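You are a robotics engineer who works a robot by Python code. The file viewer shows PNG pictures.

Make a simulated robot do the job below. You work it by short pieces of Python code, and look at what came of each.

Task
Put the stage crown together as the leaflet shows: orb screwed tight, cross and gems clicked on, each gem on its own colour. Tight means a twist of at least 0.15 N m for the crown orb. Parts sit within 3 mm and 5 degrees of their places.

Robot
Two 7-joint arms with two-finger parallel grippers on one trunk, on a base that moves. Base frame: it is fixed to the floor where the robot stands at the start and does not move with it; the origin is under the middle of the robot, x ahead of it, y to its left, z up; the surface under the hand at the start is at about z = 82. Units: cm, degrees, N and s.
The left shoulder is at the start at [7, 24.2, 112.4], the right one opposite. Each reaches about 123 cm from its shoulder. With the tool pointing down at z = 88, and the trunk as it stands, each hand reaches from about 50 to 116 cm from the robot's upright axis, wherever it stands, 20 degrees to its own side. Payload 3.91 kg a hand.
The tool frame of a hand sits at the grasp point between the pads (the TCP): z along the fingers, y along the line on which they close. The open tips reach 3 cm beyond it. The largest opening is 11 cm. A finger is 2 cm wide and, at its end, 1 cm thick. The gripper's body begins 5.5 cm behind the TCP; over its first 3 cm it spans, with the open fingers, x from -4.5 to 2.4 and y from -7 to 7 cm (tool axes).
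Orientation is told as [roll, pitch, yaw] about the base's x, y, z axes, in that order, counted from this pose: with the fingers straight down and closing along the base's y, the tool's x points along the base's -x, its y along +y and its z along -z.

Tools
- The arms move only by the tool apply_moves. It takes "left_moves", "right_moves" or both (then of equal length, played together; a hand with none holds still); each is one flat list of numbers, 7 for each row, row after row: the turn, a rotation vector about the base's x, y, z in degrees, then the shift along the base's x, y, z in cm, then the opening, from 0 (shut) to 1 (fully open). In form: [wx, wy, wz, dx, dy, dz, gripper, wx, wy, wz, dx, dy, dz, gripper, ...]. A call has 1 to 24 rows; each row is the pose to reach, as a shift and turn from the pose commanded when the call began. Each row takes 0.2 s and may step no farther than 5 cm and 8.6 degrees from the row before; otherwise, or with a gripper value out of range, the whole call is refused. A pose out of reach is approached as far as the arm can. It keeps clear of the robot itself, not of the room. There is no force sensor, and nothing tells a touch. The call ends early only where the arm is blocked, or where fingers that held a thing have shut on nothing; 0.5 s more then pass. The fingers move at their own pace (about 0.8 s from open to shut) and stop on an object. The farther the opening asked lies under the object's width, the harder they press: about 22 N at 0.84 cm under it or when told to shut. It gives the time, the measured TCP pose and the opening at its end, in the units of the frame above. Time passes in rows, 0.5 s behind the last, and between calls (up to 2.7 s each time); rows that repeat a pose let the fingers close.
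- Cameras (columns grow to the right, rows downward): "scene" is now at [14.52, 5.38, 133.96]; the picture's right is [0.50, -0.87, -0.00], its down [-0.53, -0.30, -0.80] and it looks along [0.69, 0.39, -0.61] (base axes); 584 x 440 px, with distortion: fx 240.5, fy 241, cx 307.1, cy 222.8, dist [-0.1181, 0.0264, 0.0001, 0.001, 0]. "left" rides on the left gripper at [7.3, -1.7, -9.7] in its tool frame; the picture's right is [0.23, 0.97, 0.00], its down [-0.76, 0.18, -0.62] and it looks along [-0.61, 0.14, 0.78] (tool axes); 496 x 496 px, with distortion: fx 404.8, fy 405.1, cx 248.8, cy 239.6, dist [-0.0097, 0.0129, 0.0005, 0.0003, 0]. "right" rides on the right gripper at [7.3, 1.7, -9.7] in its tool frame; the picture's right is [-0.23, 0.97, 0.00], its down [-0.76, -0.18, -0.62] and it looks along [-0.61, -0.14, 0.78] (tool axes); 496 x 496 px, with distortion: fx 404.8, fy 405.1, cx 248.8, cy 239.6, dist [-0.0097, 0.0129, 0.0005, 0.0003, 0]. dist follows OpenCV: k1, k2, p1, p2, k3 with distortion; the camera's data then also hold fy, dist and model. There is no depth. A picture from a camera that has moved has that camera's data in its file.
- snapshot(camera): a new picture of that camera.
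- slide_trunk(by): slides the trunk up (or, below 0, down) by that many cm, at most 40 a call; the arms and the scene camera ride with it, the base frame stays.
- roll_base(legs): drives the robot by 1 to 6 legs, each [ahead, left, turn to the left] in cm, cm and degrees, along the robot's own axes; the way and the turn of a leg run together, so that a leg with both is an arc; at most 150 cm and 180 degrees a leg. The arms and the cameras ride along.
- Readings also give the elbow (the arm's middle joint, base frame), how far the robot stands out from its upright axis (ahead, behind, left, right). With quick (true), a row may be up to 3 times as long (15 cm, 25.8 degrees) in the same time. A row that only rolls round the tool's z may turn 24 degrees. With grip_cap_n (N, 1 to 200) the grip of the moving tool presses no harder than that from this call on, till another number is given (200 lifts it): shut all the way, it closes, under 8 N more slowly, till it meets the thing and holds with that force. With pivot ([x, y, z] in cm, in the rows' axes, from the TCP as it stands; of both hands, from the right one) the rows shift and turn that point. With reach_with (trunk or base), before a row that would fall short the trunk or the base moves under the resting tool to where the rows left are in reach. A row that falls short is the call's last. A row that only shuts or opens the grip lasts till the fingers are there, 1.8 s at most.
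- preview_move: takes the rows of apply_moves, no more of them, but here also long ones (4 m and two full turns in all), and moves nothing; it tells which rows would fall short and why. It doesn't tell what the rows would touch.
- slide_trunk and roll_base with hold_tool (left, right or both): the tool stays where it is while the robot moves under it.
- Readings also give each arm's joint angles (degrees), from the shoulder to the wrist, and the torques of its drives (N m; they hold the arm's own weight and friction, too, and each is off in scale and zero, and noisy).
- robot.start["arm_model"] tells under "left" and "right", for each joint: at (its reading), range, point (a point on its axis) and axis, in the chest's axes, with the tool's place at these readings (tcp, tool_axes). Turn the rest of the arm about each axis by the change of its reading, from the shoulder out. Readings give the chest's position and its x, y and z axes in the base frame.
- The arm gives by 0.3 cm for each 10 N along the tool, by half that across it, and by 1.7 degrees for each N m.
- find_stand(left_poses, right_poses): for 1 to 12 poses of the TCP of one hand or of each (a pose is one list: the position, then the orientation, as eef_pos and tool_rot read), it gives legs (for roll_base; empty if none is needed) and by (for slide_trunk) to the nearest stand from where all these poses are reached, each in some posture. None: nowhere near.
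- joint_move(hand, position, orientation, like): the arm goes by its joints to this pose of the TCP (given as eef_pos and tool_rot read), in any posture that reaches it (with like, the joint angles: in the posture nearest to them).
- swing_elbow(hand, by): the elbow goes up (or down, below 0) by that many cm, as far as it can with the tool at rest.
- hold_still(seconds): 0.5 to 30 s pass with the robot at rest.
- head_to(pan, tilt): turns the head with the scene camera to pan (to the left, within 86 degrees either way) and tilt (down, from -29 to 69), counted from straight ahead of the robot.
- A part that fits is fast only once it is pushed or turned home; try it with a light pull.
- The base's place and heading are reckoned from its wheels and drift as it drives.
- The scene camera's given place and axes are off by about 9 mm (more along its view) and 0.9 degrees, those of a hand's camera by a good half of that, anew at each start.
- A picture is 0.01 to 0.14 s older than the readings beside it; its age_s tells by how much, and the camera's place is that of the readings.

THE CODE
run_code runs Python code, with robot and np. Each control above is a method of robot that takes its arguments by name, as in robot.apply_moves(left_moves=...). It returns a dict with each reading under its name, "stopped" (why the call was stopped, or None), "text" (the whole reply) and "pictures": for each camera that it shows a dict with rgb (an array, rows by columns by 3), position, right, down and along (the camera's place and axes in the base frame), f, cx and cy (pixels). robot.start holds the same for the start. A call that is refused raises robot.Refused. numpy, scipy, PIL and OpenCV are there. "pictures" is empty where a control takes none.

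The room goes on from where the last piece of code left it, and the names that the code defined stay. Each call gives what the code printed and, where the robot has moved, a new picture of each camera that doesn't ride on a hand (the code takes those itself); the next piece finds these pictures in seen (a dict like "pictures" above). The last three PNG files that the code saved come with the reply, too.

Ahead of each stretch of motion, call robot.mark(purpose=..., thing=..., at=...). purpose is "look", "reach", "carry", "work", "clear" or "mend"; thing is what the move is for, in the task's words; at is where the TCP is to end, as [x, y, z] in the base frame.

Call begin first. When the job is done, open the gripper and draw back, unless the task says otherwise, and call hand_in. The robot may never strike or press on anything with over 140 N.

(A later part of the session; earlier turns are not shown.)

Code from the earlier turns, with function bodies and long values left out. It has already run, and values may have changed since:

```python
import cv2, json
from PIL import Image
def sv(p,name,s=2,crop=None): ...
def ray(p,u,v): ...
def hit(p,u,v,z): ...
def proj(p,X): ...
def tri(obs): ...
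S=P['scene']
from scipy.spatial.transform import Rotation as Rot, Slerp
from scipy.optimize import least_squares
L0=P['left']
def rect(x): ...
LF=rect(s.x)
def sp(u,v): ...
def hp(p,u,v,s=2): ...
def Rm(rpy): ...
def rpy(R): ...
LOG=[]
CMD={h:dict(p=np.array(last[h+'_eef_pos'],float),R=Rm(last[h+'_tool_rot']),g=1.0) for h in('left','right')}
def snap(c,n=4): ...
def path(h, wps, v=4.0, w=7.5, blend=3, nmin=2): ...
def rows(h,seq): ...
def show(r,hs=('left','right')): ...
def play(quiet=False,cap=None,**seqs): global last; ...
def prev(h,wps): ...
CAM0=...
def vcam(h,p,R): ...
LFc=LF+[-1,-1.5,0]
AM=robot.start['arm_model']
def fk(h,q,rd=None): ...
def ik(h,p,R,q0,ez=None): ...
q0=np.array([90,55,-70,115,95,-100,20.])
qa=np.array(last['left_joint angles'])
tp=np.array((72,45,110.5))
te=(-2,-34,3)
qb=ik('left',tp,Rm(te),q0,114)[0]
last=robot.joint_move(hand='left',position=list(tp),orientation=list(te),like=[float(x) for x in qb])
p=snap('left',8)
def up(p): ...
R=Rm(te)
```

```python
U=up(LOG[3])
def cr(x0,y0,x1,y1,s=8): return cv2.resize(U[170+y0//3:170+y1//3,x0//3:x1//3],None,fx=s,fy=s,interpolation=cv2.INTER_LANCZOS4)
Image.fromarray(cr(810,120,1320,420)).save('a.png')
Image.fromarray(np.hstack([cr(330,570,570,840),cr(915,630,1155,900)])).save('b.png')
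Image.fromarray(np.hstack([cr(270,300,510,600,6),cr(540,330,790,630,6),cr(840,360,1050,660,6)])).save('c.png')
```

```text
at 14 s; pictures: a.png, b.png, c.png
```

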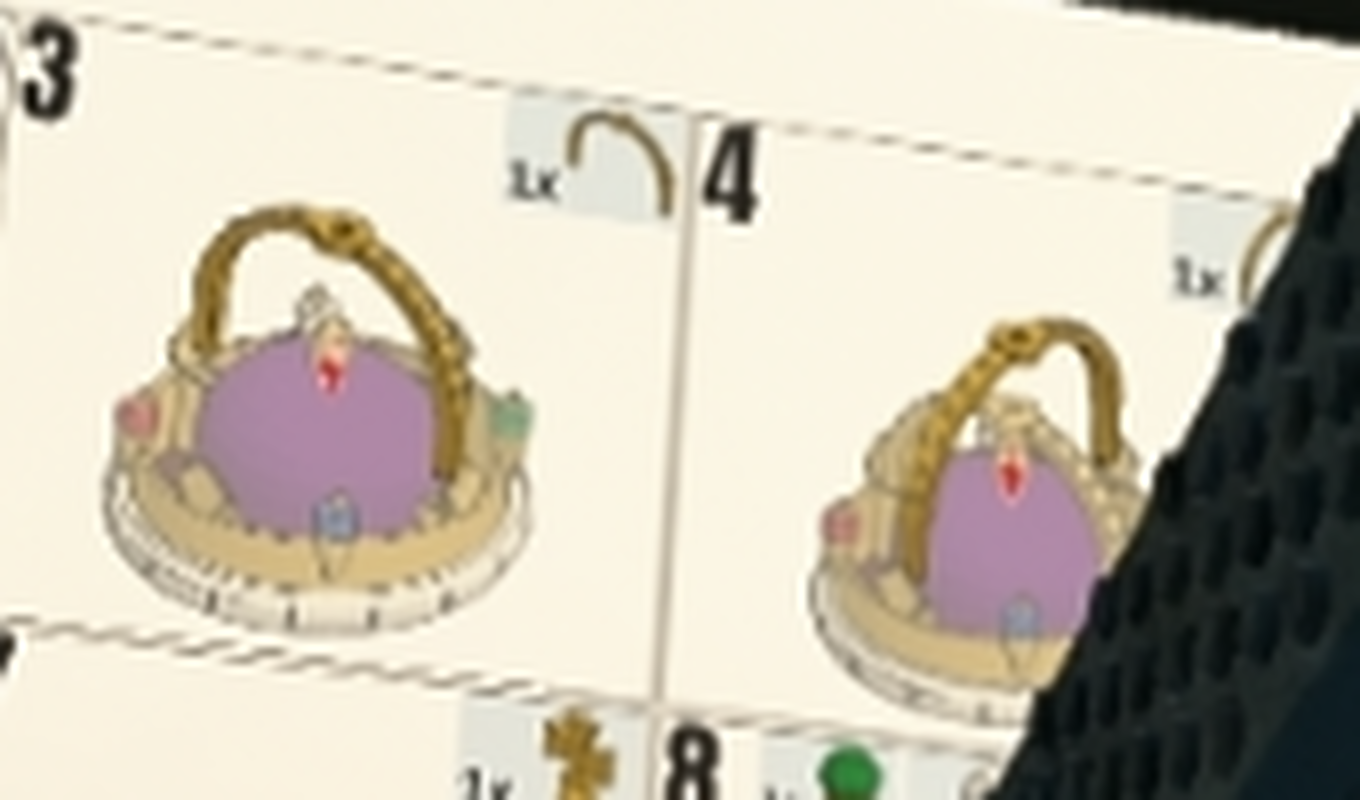

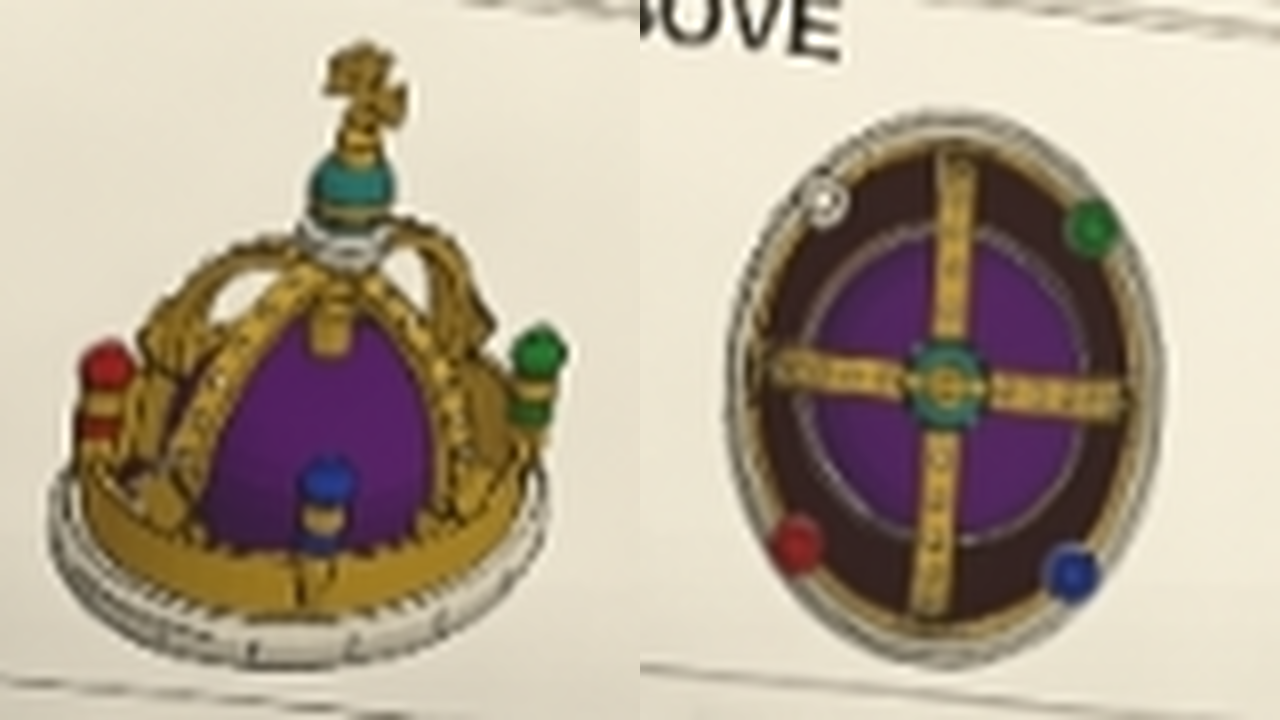

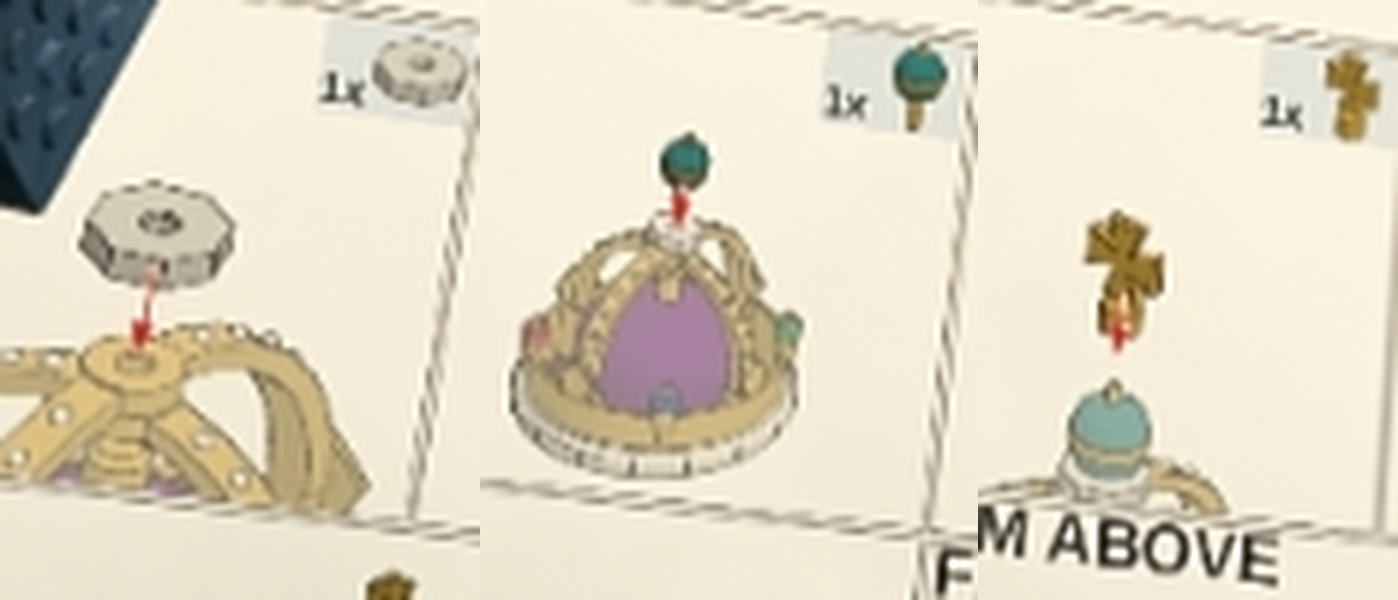

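```python
def zoom(p,u,v,r=20,s=12,marks=(),gain=1.0):
    a=p['rgb'];u=int(round(u));v=int(round(v))
    M=np.array([[s,0,-(u-r)*s],[0,s,-(v-r)*s]],float)   # out = (px-(u-r))*s exactly
    z=cv2.warpAffine(a,M,(2*r*s,2*r*s),flags=cv2.INTER_CUBIC)
    if gain!=1: z=(255*(z/255.)**(1/gain)).astype(np.uint8)
    st=5 if r<=20 else (10 if r<=50 else 20)
    for k in range(u-r,u+r):
        if k%st==0:x=(k-u+r)*s;cv2.line(z,(x,0),(x,6),(255,255,255),1);cv2.putText(z,str(k),(x-12,18),0,.38,(255,255,255),1)
    for k in range(v-r,v+r):
        if k%st==0:y=(k-v+r)*s;cv2.line(z,(0,y),(6,y),(255,255,255),1);cv2.putText(z,str(k),(8,y+4),0,.38,(255,255,255),1)
    for m in marks:
        c=(int(round((m[0]-u+r)*s)),int(round((m[1]-v+r)*s)))
        if abs(c[0])<5000 and abs(c[1])<5000: cv2.circle(z,c,1,(255,0,255),-1)
    return z
def grid(zs,name,nc=3):
    zs=list(zs)
    while len(zs)%nc:zs.append(zs[0]*0)
    Image.fromarray(np.vstack([np.hstack(zs[i:i+nc]) for i in range(0,len(zs),nc)])).save(name)
zs=[]
for h,p in(('left',LOG[3]),('right',LOG[2])):
    c=vcam(h,(0,0,0),np.eye(3))
    for sy in(-1,1):
        m=proj(c,[[x,sy*y,3] for x in(-1,-.5,0,.5,1) for y in(5.5,6.5)]);print(h,m[4])
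        zs.append(zoom(p,*m[4],40,7,m,1.5))
grid(zs,'a.png',2)
grid([zoom(LOG[0],240,238,30,8),zoom(S,270,226,30,8)],'b.png',2)
```

```text
left [ 92.49 151.52]
left [389.64 212.17]
right [108.05 212.18]
right [405.23 151.47]
at 14 s; pictures: a.png, b.png
```

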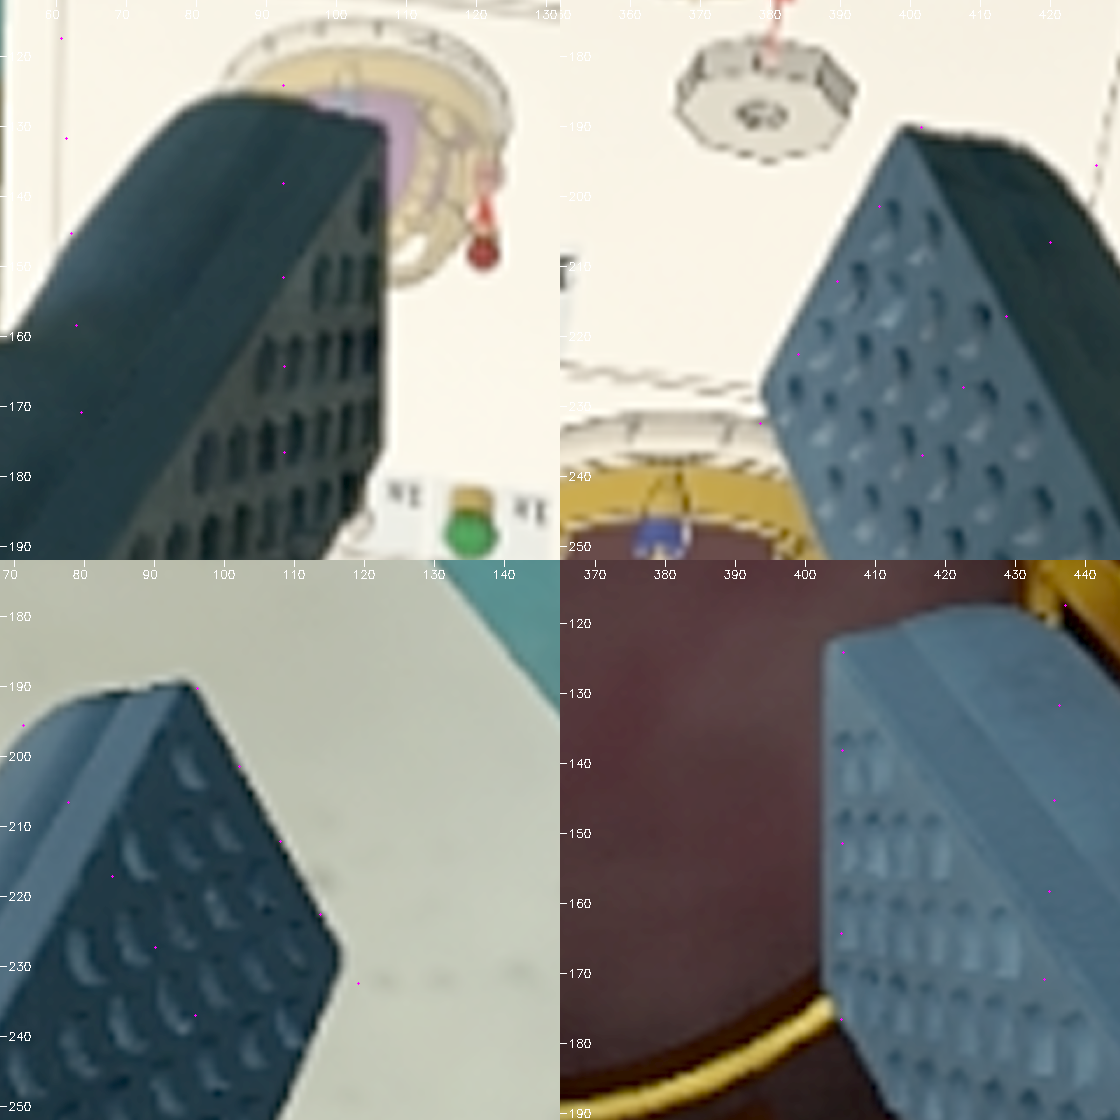

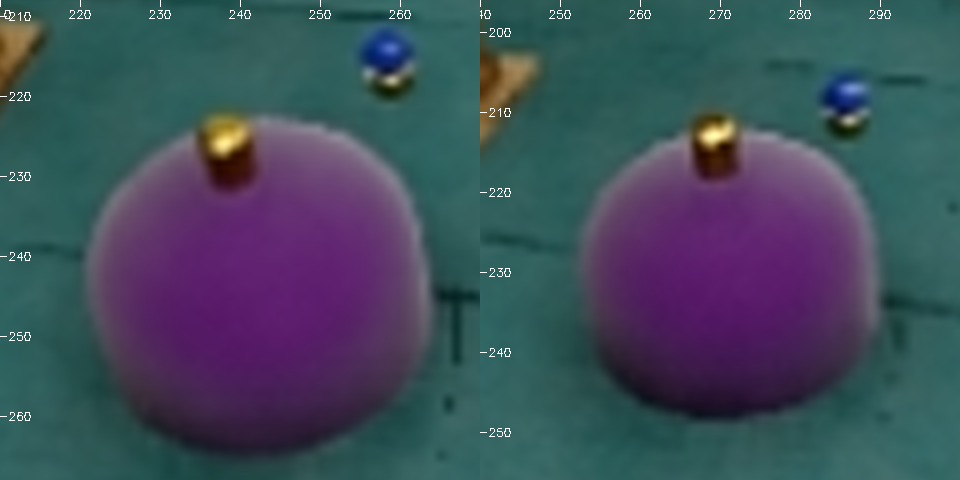

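```python
S1=LOG[0];L1=LOG[1];R1=LOG[2]
for z in(90,91,92,93):print(hit(S1,238,224.7,z))
print('cap base',[hit(L1,u/2,v/2,82) for u,v in[(199,175),(170,70),(120,22),(70,0)]])
sk=[hit(R1,u/2,v/2,86) for u,v in[(605,364),(914,236),(692,138),(798,437)]];print(np.array(sk),np.mean(sk,0))
for a,b in((0,1),(2,3)):d=sk[b]-sk[a];print(np.linalg.norm(d),np.degrees(np.arctan2(d[1],d[0])))
C0=np.mean(sk,0)
for p,e in[((69,3,103),(0,-15,38)),((69,3,102),(0,-20,38)),((70,4,101),(0,-22,38))]:
    print(proj(vcam('right',p,Rm(e)),sk+[C0+[0,0,12]]).round().tolist(),*ik('right',np.array(p),Rm(e),np.array(last['right_joint angles']),112))
```

```text
[63.32 46.7  90.  ]
[62.44 45.82 91.  ]
[61.56 44.95 92.  ]
[60.68 44.08 93.  ]
cap base [array([63.36, 50.78, 82.  ]), array([59.08, 49.53, 82.  ]), array([57.68, 47.52, 82.  ]), array([57.33, 45.57, 82.  ])]
[[87.03  6.33 86.  ]
 [83.75 20.3  86.  ]
 [77.47 11.29 86.  ]
 [93.57 15.37 86.  ]] [85.45 13.32 86.  ]
14.35340905929321 103.23275148130375
16.61331962967706 14.236328690806225
[[186.0, 208.0], [335.0, 222.0], [286.0, 147.0], [246.0, 265.0], [275.0, 336.0]] [  87.98   53.54  -75.17  136.11  -94.41   92.7  -120.47] 5.491834835424925e-05 [ 69.18 -49.03 112.  ]
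[[180.0, 194.0], [332.0, 205.0], [283.0, 133.0], [242.0, 247.0], [274.0, 326.0]] [  88.13   55.11  -77.14  138.29  -99.77   88.69 -119.65] 6.623568299346516e-05 [ 68.35 -50.23 112.  ]
[[170.0, 185.0], [330.0, 196.0], [278.0, 120.0], [237.0, 240.0], [268.0, 324.0]] [  88.38   54.6   -79.32  137.65 -102.96   86.36 -119.42] 7.186704392836418e-05 [ 68.64 -49.81 111.99]
at 14 s; pictures: none, as the robot has not moved
```

```python
robot.mark(purpose='reach',thing='velvet cap',at=[62.5,45.3,93])
play(left=path('left',[((62.5,45.3,99),Rm((0,0,0)),0.6)]),right=path('right',[((71.5,2.5,101),Rm((0,-27,42)),1)]))
a=snap('left');b=snap('right');snap('scene')
sv(a,'l.png');sv(b,'r.png')
for h,p in(('left',a),('right',b)):
    R=CMD[h]['R']
    with np.printoptions(precision=4): print(p['position'],R.T@(p['position']-CMD[h]['p']),R.T@p['right'],R.T@p['down'],R.T@p['along'])
```

```text
10 rows
left t 17.0 pos [62.52, 45.23, 98.99] rot [-0.2, 0.1, 0.0] gap 6.72 | cmd [62.5 45.3 99. ] [0. 0. 0.] 
   q [85.2, 60.8, -76.8, 126.1, 93.2, -98.4, 49.4] tau [32.74, 3.26, 19.05, -0.9, 0.11, 0.14, -0.53] elbow [26.86, 79.91, 110.66]
right t 17.0 pos [71.29, 2.49, 100.92] rot [-0.3, -27.1, 42.1] gap 10.99 | cmd [ 71.5   2.5 101. ] [  0. -27.  42.] 
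   q [81.5, 58.8, -71.8, 139.6, -106.9, 84.3, -126.6] tau [31.9, 6.9, 16.87, -0.05, -0.57, -0.72, -0.68] elbow [65.81, -52.46, 108.85]
pic 4 left
pic 5 right
pic 6 scene
[ 55.3   43.52 108.58] [ 7.2  -1.78 -9.58] [0.2278 0.9738 0.0033] [-0.7626  0.1804 -0.6212] [-0.6054  0.139   0.7837]
[ 62.    -3.64 106.36] [ 7.5177  1.7938 -9.8461] [-0.2248  0.9743  0.0006] [-0.7614 -0.1753 -0.6243] [-0.6081 -0.1409  0.7812]
at 17 s; pictures: scene, l.png, r.png
```

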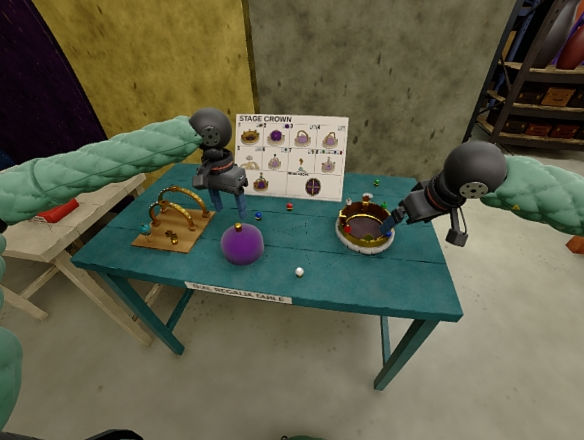

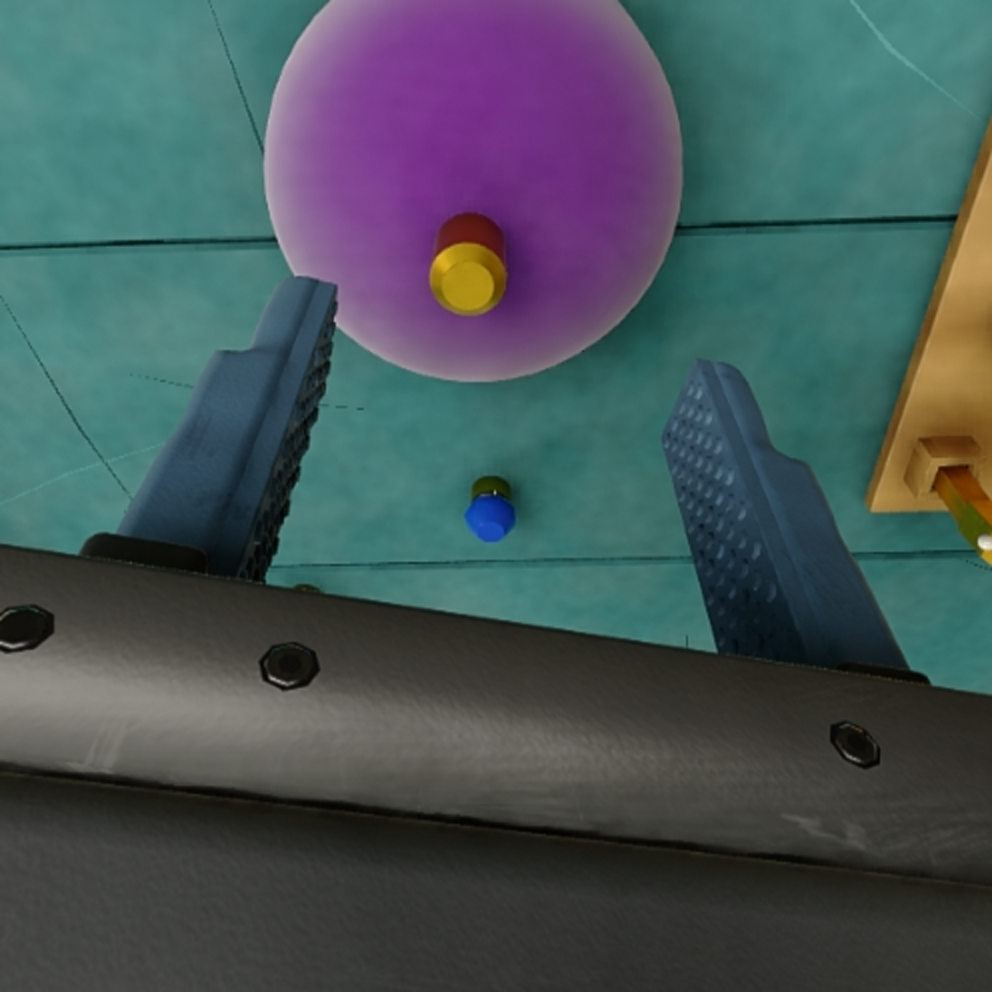

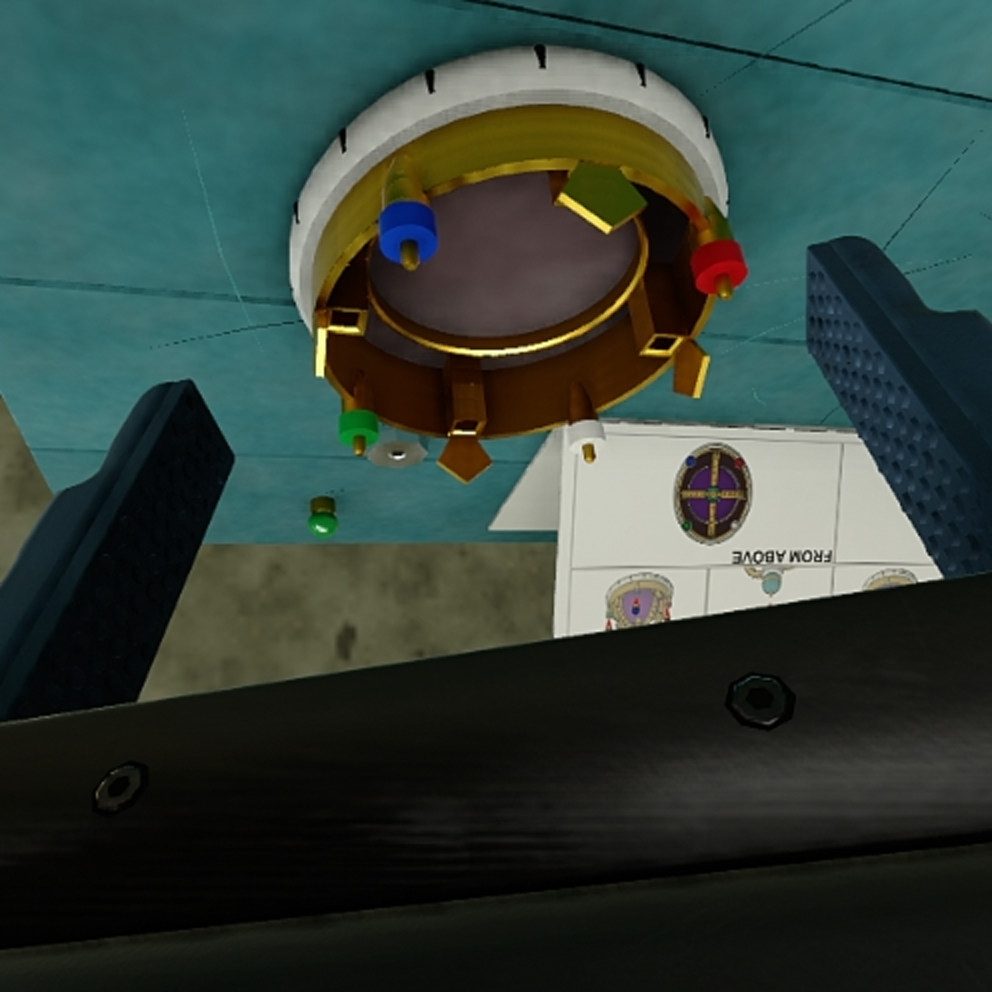

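```python
def Z(i,u,v,r=16,s=10,g=1.3,marks=()): return zoom(LOG[i],u,v,r,s,marks,g)
grid([Z(2,288,126),Z(2,432,55),Z(2,342,237),Z(2,398,264),Z(5,204,122),Z(5,361,138),Z(5,180,217),Z(5,199,225),Z(2,302,182),Z(2,457,118),Z(2,399,218),Z(2,346,69),Z(5,173,159),Z(5,331,171),Z(5,232,213),Z(5,293,221)],'a.png',4)
grid([Z(2,224,146),Z(2,267,250),Z(2,408,234),Z(2,480,118,20,8),Z(5,92,56),Z(5,76,174),Z(5,233,232),Z(5,346,184,20,8),Z(2,308,41),Z(2,349,19),Z(2,396,17),Z(2,280,78),Z(5,215,41),Z(5,270,28),Z(5,321,38),Z(5,171,70)],'b.png',4)
grid([Z(1,223,207),Z(1,239,187),Z(1,214,284),Z(1,236,214),Z(4,434,256),Z(4,473,233,20,8),Z(3,467,50),Z(4,485,268),Z(3,55,11),Z(5,281,210),Z(3,10,93),Z(5,161,258),Z(4,245,255,20,8),Z(4,234,135,32,5),Z(1,150,22,32,5),Z(4,445,25,32,5)],'c.png',4)
```

```text
at 17 s; pictures: a.png, b.png, c.png
```

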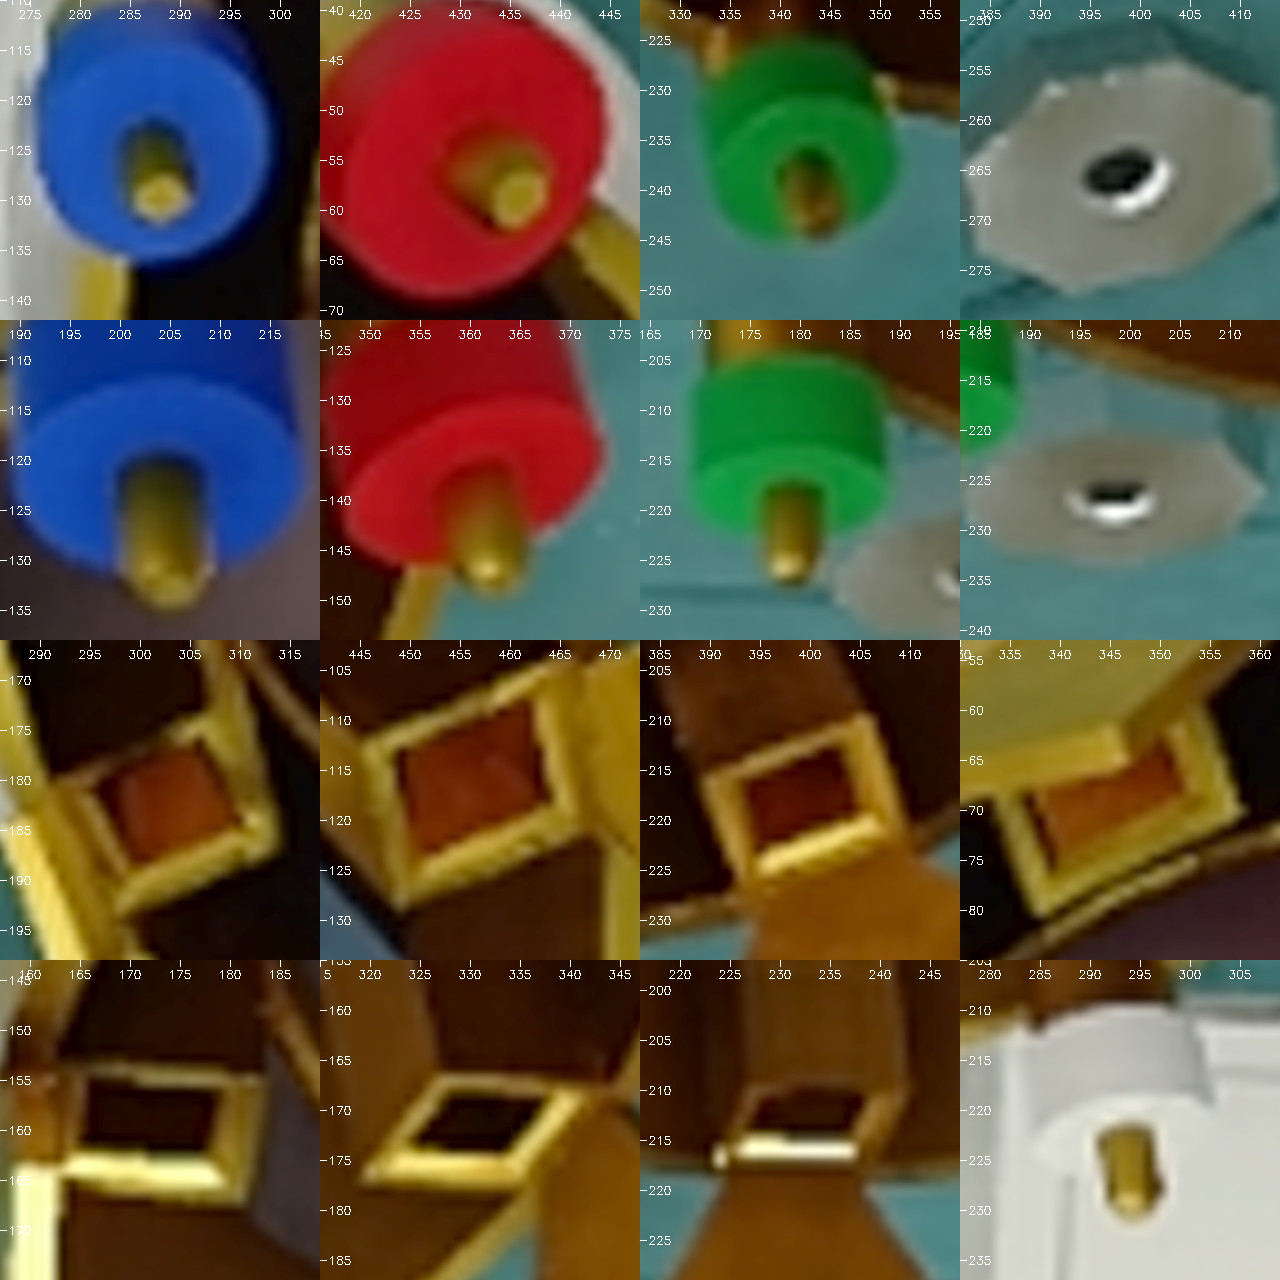

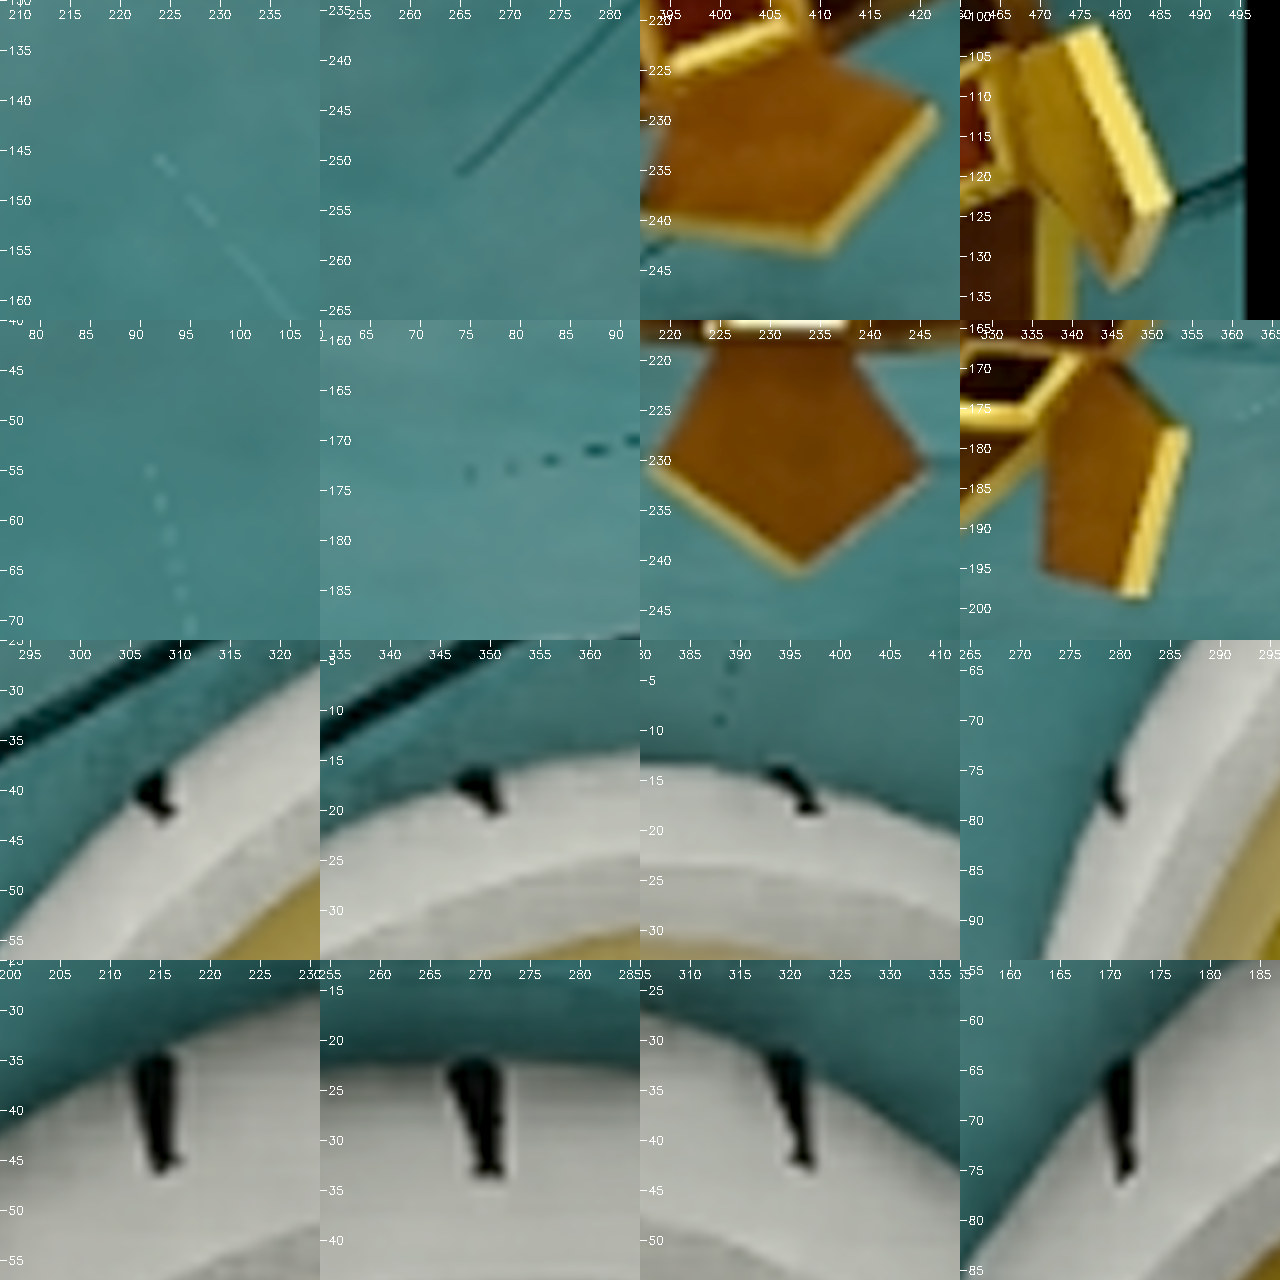

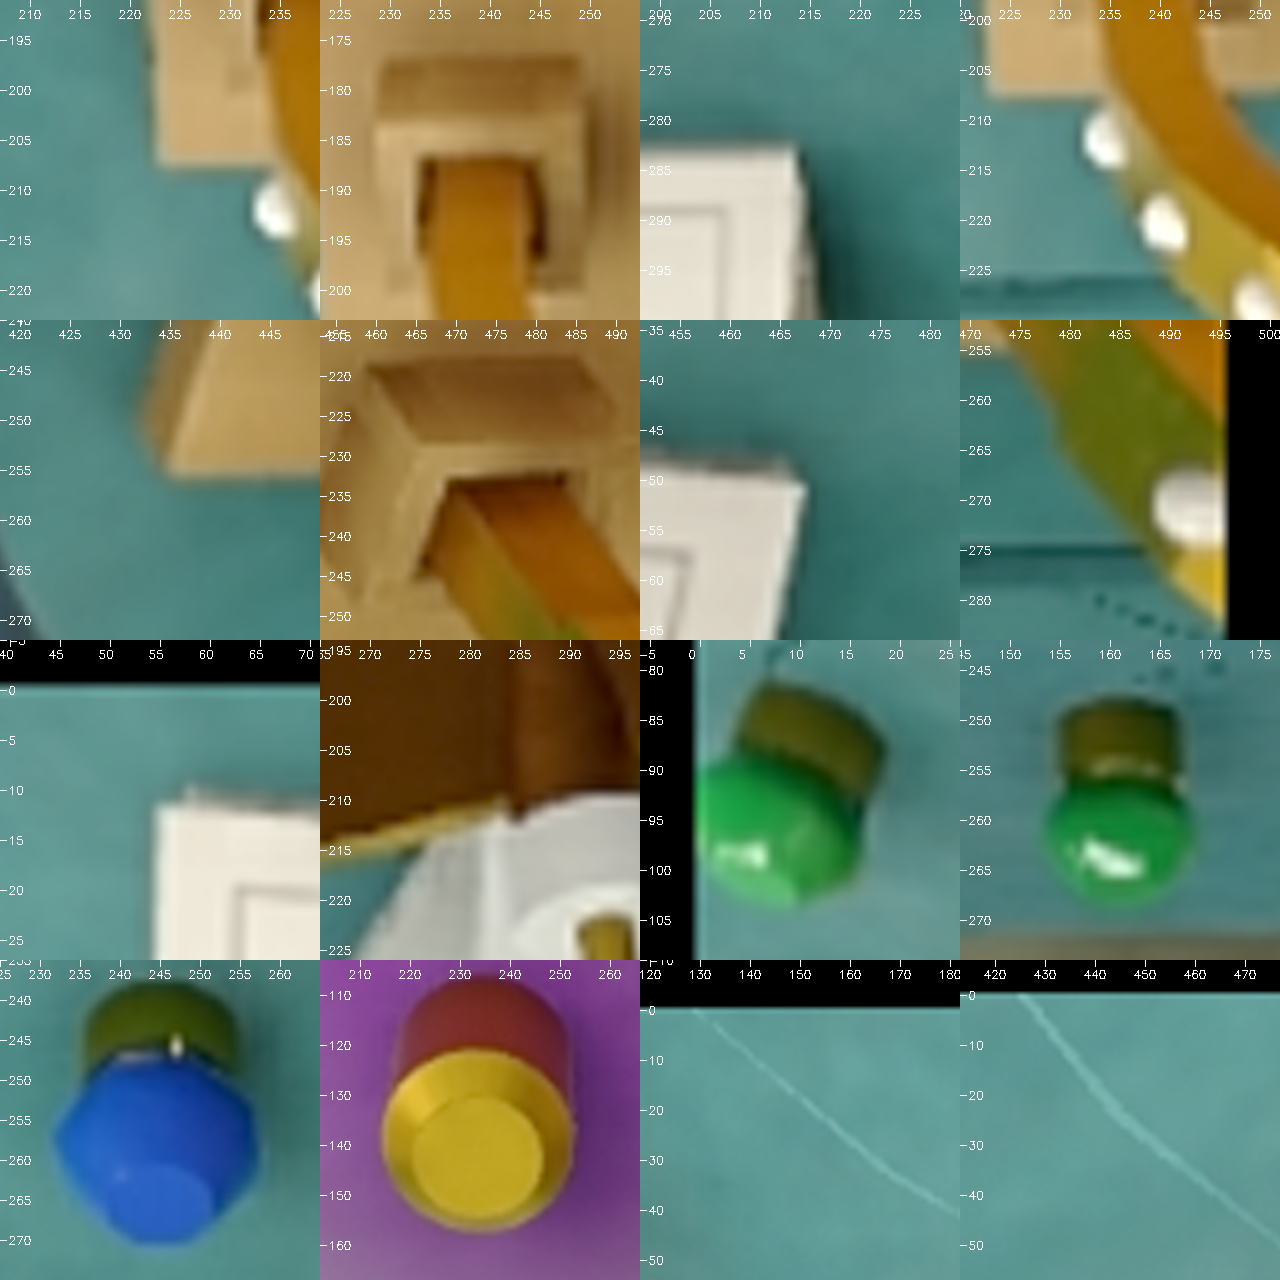

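```python
OBS={}
def ob(n,*a,s=0.5):
    for i,u,v in zip(a[0::3],a[1::3],a[2::3]):OBS.setdefault(n,{})[i]=(u,v,s)
ob('dB',2,287.3,125.5,5,204,121.8);ob('pB',2,288,129.6,5,204.8,133)
ob('dR',2,432,55.2,5,360.5,138.4);ob('pR',2,435.8,58.8,5,362,147.7)
ob('dG',2,342.8,238,5,179.1,218.6);ob('pG',2,344,242.8,5,179.1,226.5)
ob('wash',2,398.4,265.8,5,198.2,227.1)
ob('sA',2,302.6,182.6,5,171.8,159);ob('sB',2,456.2,115.7,5,330.5,171.4);ob('sC',2,398.9,218,5,232.7,212.4)
ob('t1',2,223.8,145.7,5,91,54.8,s=1);ob('t2',2,265,251.5,5,74.8,173.5,s=1.5)
ob('lf1',2,410,242.3,5,233,241);ob('lf2',2,421.2,229.2,5,245.5,231);ob('lf3',2,484.4,124,5,347.75,198.6);ob('lf4',2,475.4,102,5,353,177.75)
ob('e1',2,308.6,42.8,5,215.5,46);ob('e2',2,350.4,20.4,5,270.7,33.8);ob('e3',2,396.8,18.2,5,321.2,42.7);ob('e4',2,280.2,79.7,5,171.6,75.8)
ob('bc',1,222.7,207.7,4,434.3,255.8);ob('k1',1,228.5,183,4,464.9,228.9);ob('k2',1,249.5,182.7,4,491.5,228);ob('k3',1,229,177,4,458.6,218.6);ob('k4',1,249,176.7,4,484.9,217.6);ob('k5',1,232.8,186.8,4,468.9,233.1)
ob('Lc',1,213.7,282.8,3,467.6,50.4);ob('Li',1,206.5,288.8,3,456,57.4);ob('prl',1,234.5,211.7,4,492.3,270.8)
ob('gG',3,7.3,96,5,161,262,s=1)
FING=[('left',1,-1,11,107.3,129.5,.5),('left',-1,-1,11,106.8,177,1.5),('left',1,1,11,399.3,189.6,.5),('left',-1,1,11,378.3,228.5,.7),
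('right',1,-1,11,95,189,.5),('right',-1,-1,11,117.2,228.5,.7),('right',1,1,11,402.7,123,.5),('right',-1,1,11,402.5,172,1.5)]
def orth(M): u,_,v=np.linalg.svd(M);return u@v
CAM0={h:(t,orth(C)) for h,(t,C) in CAM0.items()}
CAL={c:np.zeros(6) for c in('left','right','scene')};DP={};PT={};FW=[0.9,3.0,0.0]
TOFF={h:np.zeros(3) for h in('left','right')}
def axes(p): return orth(np.stack([p['right'],p['down'],p['along']],1))
def corr(p,cal=None,dp=None):
    if isinstance(p,int):p=LOG[p]
    if cal is None:cal=CAL[p['cam']]
    if dp is None:dp=DP.get(p.get('id'),np.zeros(6))
    x=cal+dp;M=axes(p);q=dict(p);N=M@Rot.from_rotvec(x[3:],degrees=True).as_matrix()
    q.update(position=p['position']+M@x[:3],right=N[:,0],down=N[:,1],along=N[:,2]);return q
def vc(h,p=(0,0,0),R=np.eye(3),cal=None): return corr(vcam(h,p,R),CAL[h] if cal is None else cal,np.zeros(6))
def tool(p):
    if isinstance(p,int):p=LOG[p]
    t,C=CAM0[p['cam']];R=axes(p)@C.T;return p['position']-R@t,R
def fproj(p,X):
    X=X-p['position'];z=X@p['along'];x=X@p['right']/z;y=X@p['down']/z;k=p['dist'];r2=x*x+y*y;d=1+k[0]*r2+k[1]*r2*r2
    return np.stack([p['f']*(x*d+2*k[2]*x*y+k[3]*(r2+2*x*x))+p['cx'],p['fy']*(y*d+k[2]*(r2+2*y*y)+2*k[3]*x*y)+p['cy']],-1)
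EXTRA=[]
def BA(sp=0.03,sr=0.06,verbose=True):
    names=[n for n in OBS if len(OBS[n])>1];ids=sorted({i for n in names for i in OBS[n]});cams=list(CAL)
    X0=[tri([(corr(i),u,v) for i,(u,v,s) in OBS[n].items()])[0] for n in names]
    by={i:([k for k,n in enumerate(names) if i in OBS[n]],np.array([OBS[n][i] for n in names if i in OBS[n]])) for i in ids}
    def un(x): return dict(zip(cams,x[:18].reshape(3,6))),x[18:21],dict(zip(ids,x[21:21+6*len(ids)].reshape(-1,6))),x[21+6*len(ids):].reshape(-1,3)
    def f(x):
        cal,fw,dp,X=un(x);r=[]
        for i in ids:
            k,o=by[i];r.append(((fproj(corr(LOG[i],cal[LOG[i]['cam']],dp[i]),X[k])-o[:,:2])/o[:,2:]).ravel())
        V={h:vc(h,cal=cal[h]) for h in('left','right')}
        for h,sx,sy,g,u,v,s in FING:r.append((fproj(V[h],np.array([sx*fw[0],sy*(g/2+fw[2]),fw[1]]))-(u,v))/s)
        for c in cams:r.append(cal[c]/(np.array([.35]*3+[.35]*3)*(2 if c=='scene' else 1)))
        for i in ids:r.append(dp[i]/np.array([sp]*3+[sr]*3))
        r.append((fw-[.95,3,0])/[.1,.06,.05])
        D=dict(zip(names,X))
        for e in EXTRA:r.append(np.atleast_1d(e(D)))
        return np.concatenate(r)
    x0=np.r_[np.concatenate([CAL[c] for c in cams]),FW,np.concatenate([DP.get(i,np.zeros(6)) for i in ids]),np.ravel(X0)]
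    s=least_squares(f,x0,loss='soft_l1',f_scale=2.5,max_nfev=25);cal,fw,dp,X=un(s.x)
    CAL.update(cal);FW[:]=fw;DP.update(dp);PT.update(zip(names,X))
    sd=np.sqrt(np.diag(np.linalg.inv(s.jac.T@s.jac)));sc,_,_,sX=un(sd)
    print('rms',np.sqrt(np.mean(s.fun**2)),'fw',fw)
    for c in cams:print(c,cal[c],'+-',sc[c])
    res={}
    for i in ids:
        k,o=by[i];e=fproj(corr(i),X[k])-o[:,:2]
        for kk,ee,oo in zip(k,e,o):
            if np.abs(ee).max()>2.5*oo[2]:print('  big',names[kk],i,ee)
        if verbose:print(' pic',i,dp[i],'rms %.2f'%np.sqrt(np.mean(e**2)),len(k))
    if verbose:
        print('fing',[(fproj(vc(h),np.array([sx*fw[0],sy*(g/2+fw[2]),fw[1]]))-(u,v)).round(1).tolist() for h,sx,sy,g,u,v,s in FING])
        for n,x,e in zip(names,X,sX):
            if not n.startswith('_'):print(n,x,e)
BA()
def pmatch(ia,ib,X,nrm,half=1.5,res=0.05,srch=1.0,show=False):
    # planar patch about X: returns pixel in a, pixel in b, score
    nrm=np.array(nrm,float);e1=np.cross(nrm,[0.3,0.9,0.1]);e1/=np.linalg.norm(e1);e2=np.cross(nrm,e1)
    def patch(i,h):
        n=int(round(h/res));g=np.arange(-n,n+1)*res;G=X+g[None,:,None]*e1+g[:,None,None]*e2
        m=fproj(corr(i),G).astype(np.float32);im=cv2.cvtColor(LOG[i]['rgb'],cv2.COLOR_RGB2GRAY).astype(np.float32)
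        return cv2.GaussianBlur(cv2.remap(im,m[...,0],m[...,1],cv2.INTER_CUBIC,borderMode=cv2.BORDER_REPLICATE),(0,0),1.5)
    A=patch(ia,half);B=patch(ib,half+srch);c=cv2.matchTemplate(B,A,cv2.TM_CCOEFF_NORMED);y,x=np.unravel_index(c.argmax(),c.shape);n=c.shape[0]//2
    if min(x,y)==0 or max(x,y)==2*n:return None,None,0
    dx=.5*(c[y,x-1]-c[y,x+1])/(c[y,x-1]-2*c[y,x]+c[y,x+1]);dy=.5*(c[y-1,x]-c[y+1,x])/(c[y-1,x]-2*c[y,x]+c[y+1,x])
    return fproj(corr(ia),X),fproj(corr(ib),X+(x+dx-n)*res*e1+(y+dy-n)*res*e2),float(c.max())
ln=np.cross(LF[1]-LF[0],LF[3]-LF[0]);ln/=np.linalg.norm(ln)
def onplane(p,u,v,X,n): o,d=ray(p,u,v);return o+d*((X-o)@n)/(d@n)
for k,(x,y,tg) in enumerate([(1030,775,(5,0)),(1075,845,(5,)),(975,835,(5,)),(1085,715,(5,)),(985,705,(5,)),(790,620,(5,)),(960,635,(5,)),(905,575,(5,)),(445,740,(0,)),(665,235,(0,)),(930,285,(0,)),(630,500,(0,)),(410,190,(0,))]):
    X=onplane(corr(3),495-x/3,495-170-y/3,PT['Li'],ln)
    for t in tg:
        a,b,sc=pmatch(3,t,X,ln,*((1.2,0.05,1.0) if t==5 else (2.8,0.12,3)));print(k,t,a,b,sc)
        if sc>0.8:ob('_L%d'%k,3,*a,t,*b,s=0.3)
grid([Z(0,u,v,10,16) for u,v in[(387,233),(347,230),(384,207),(349,201),(372,197),(377,182),(290,207),(258,216),(300,272),(145,229),(165,204),(175,187)]],'a.png',4)
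```

```text
rms 11.109080306554267 fw [0.97 2.99 0.08]
left [-0.19 -0.07 -1.08 -0.86 -0.18  0.17] +- [0.09 0.09 0.13 0.27 0.3  0.12]
right [ 0.06 -0.31 -0.35 -1.75  0.06  0.33] +- [0.08 0.08 0.12 0.27 0.26 0.12]
scene [-0.  0. -0.  0.  0. -0.] +- [0.7 0.7 0.7 0.7 0.7 0.7]
 pic 1 [ 0.   -0.01 -0.    0.03  0.01 -0.  ] rms 0.18 9
  big e1 2 [-0.9  47.29]
  big e2 2 [-0.72 37.68]
  big e3 2 [-0.57 10.99]
  big e4 2 [-1.17 43.65]
 pic 2 [ 0.04 -0.04  0.   -0.03  0.09 -0.1 ] rms 11.93 20
 pic 3 [-0.    0.   -0.   -0.01 -0.   -0.04] rms 0.75 3
 pic 4 [-0.    0.02  0.   -0.05 -0.01  0.03] rms 0.13 7
  big e1 5 [ 2.26 -0.59]
  big e2 5 [ 1.35 -0.58]
  big e3 5 [ 6.32 -0.59]
  big e4 5 [ 2.07 -0.61]
 pic 5 [-0.05  0.01 -0.02  0.03 -0.1   0.22] rms 1.24 21
fing [[0.0, -0.2], [0.1, -0.8], [-0.0, 0.3], [0.0, -0.3], [0.0, 0.3], [0.5, 0.3], [-0.2, -0.3], [-0.3, 0.2]]
dB [80.78  6.04 88.26] [0.15 0.1  0.16]
pB [80.72  6.02 89.23] [0.14 0.1  0.15]
dR [77.72 17.31 88.56] [0.11 0.15 0.16]
pR [77.76 17.3  89.36] [0.1  0.15 0.15]
dG [94.01  9.44 88.51] [0.24 0.15 0.2 ]
pG [93.92  9.39 89.39] [0.24 0.15 0.19]
wash [104.64  16.36  83.54] [0.38 0.26 0.31]
sA [87.76  6.46 86.54] [0.2  0.13 0.19]
sB [83.89 20.14 86.97] [0.14 0.2  0.2 ]
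sC [94.13 15.48 86.81] [0.24 0.2  0.23]
t1 [84.55 -0.69 81.49] [0.31 0.12 0.37]
t2 [99.49  0.54 82.15] [0.65 0.19 0.52]
lf1 [95.14 15.77 89.62] [0.24 0.19 0.21]
lf2 [94.72 17.19 88.46] [0.24 0.21 0.22]
lf3 [83.6  21.19 89.77] [0.14 0.19 0.18]
lf4 [82.22 20.88 88.5 ] [0.13 0.19 0.19]
e1 [82.09  8.62 78.59] [0.3  0.17 0.39]
e2 [80.73 13.42 76.24] [0.21 0.2  0.37]
e3 [78.74 17.8  77.29] [0.77 0.34 0.98]
e4 [83.37  5.19 82.04] [0.3  0.14 0.33]
bc [74.06 64.24 82.75] [0.17 0.19 0.21]
k1 [69.97 64.14 84.01] [0.15 0.17 0.19]
k2 [69.55 66.33 83.8 ] [0.15 0.17 0.19]
k3 [69.95 64.15 82.71] [0.15 0.18 0.2 ]
k4 [69.44 66.26 82.62] [0.15 0.18 0.19]
k5 [70.29 64.68 84.03] [0.15 0.17 0.19]
Lc [86.76 65.39 82.42] [0.24 0.23 0.29]
Li [87.3  64.55 83.13] [0.24 0.22 0.29]
prl [70.72 65.08 87.85] [0.14 0.15 0.17]
gG [114.88  14.97  84.32] [0.55 0.22 0.33]
0 5 [151.67  66.67] [356.48 235.94] 0.5245814919471741
0 0 [151.67  66.67] [313.23 186.69] 0.9692343473434448
1 5 None None 0
2 5 None None 0
3 5 None None 0
4 5 None None 0
5 5 [231.67 118.33] [405.07 276.78] 0.632716953754425
6 5 None None 0
7 5 None None 0
8 0 [346.67  78.33] [260.85 185.1 ] 0.971813976764679
9 0 [273.33 246.67] [276.01 137.09] 0.987378716468811
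10 0 [185. 230.] [302.73 139.76] 0.9577796459197998
11 0 [285.   158.33] [274.66 163.2 ] 0.9813453555107117
12 0 [358.33 261.67] [252.05 135.19] 0.9884476661682129
at 17 s; pictures: a.png
```

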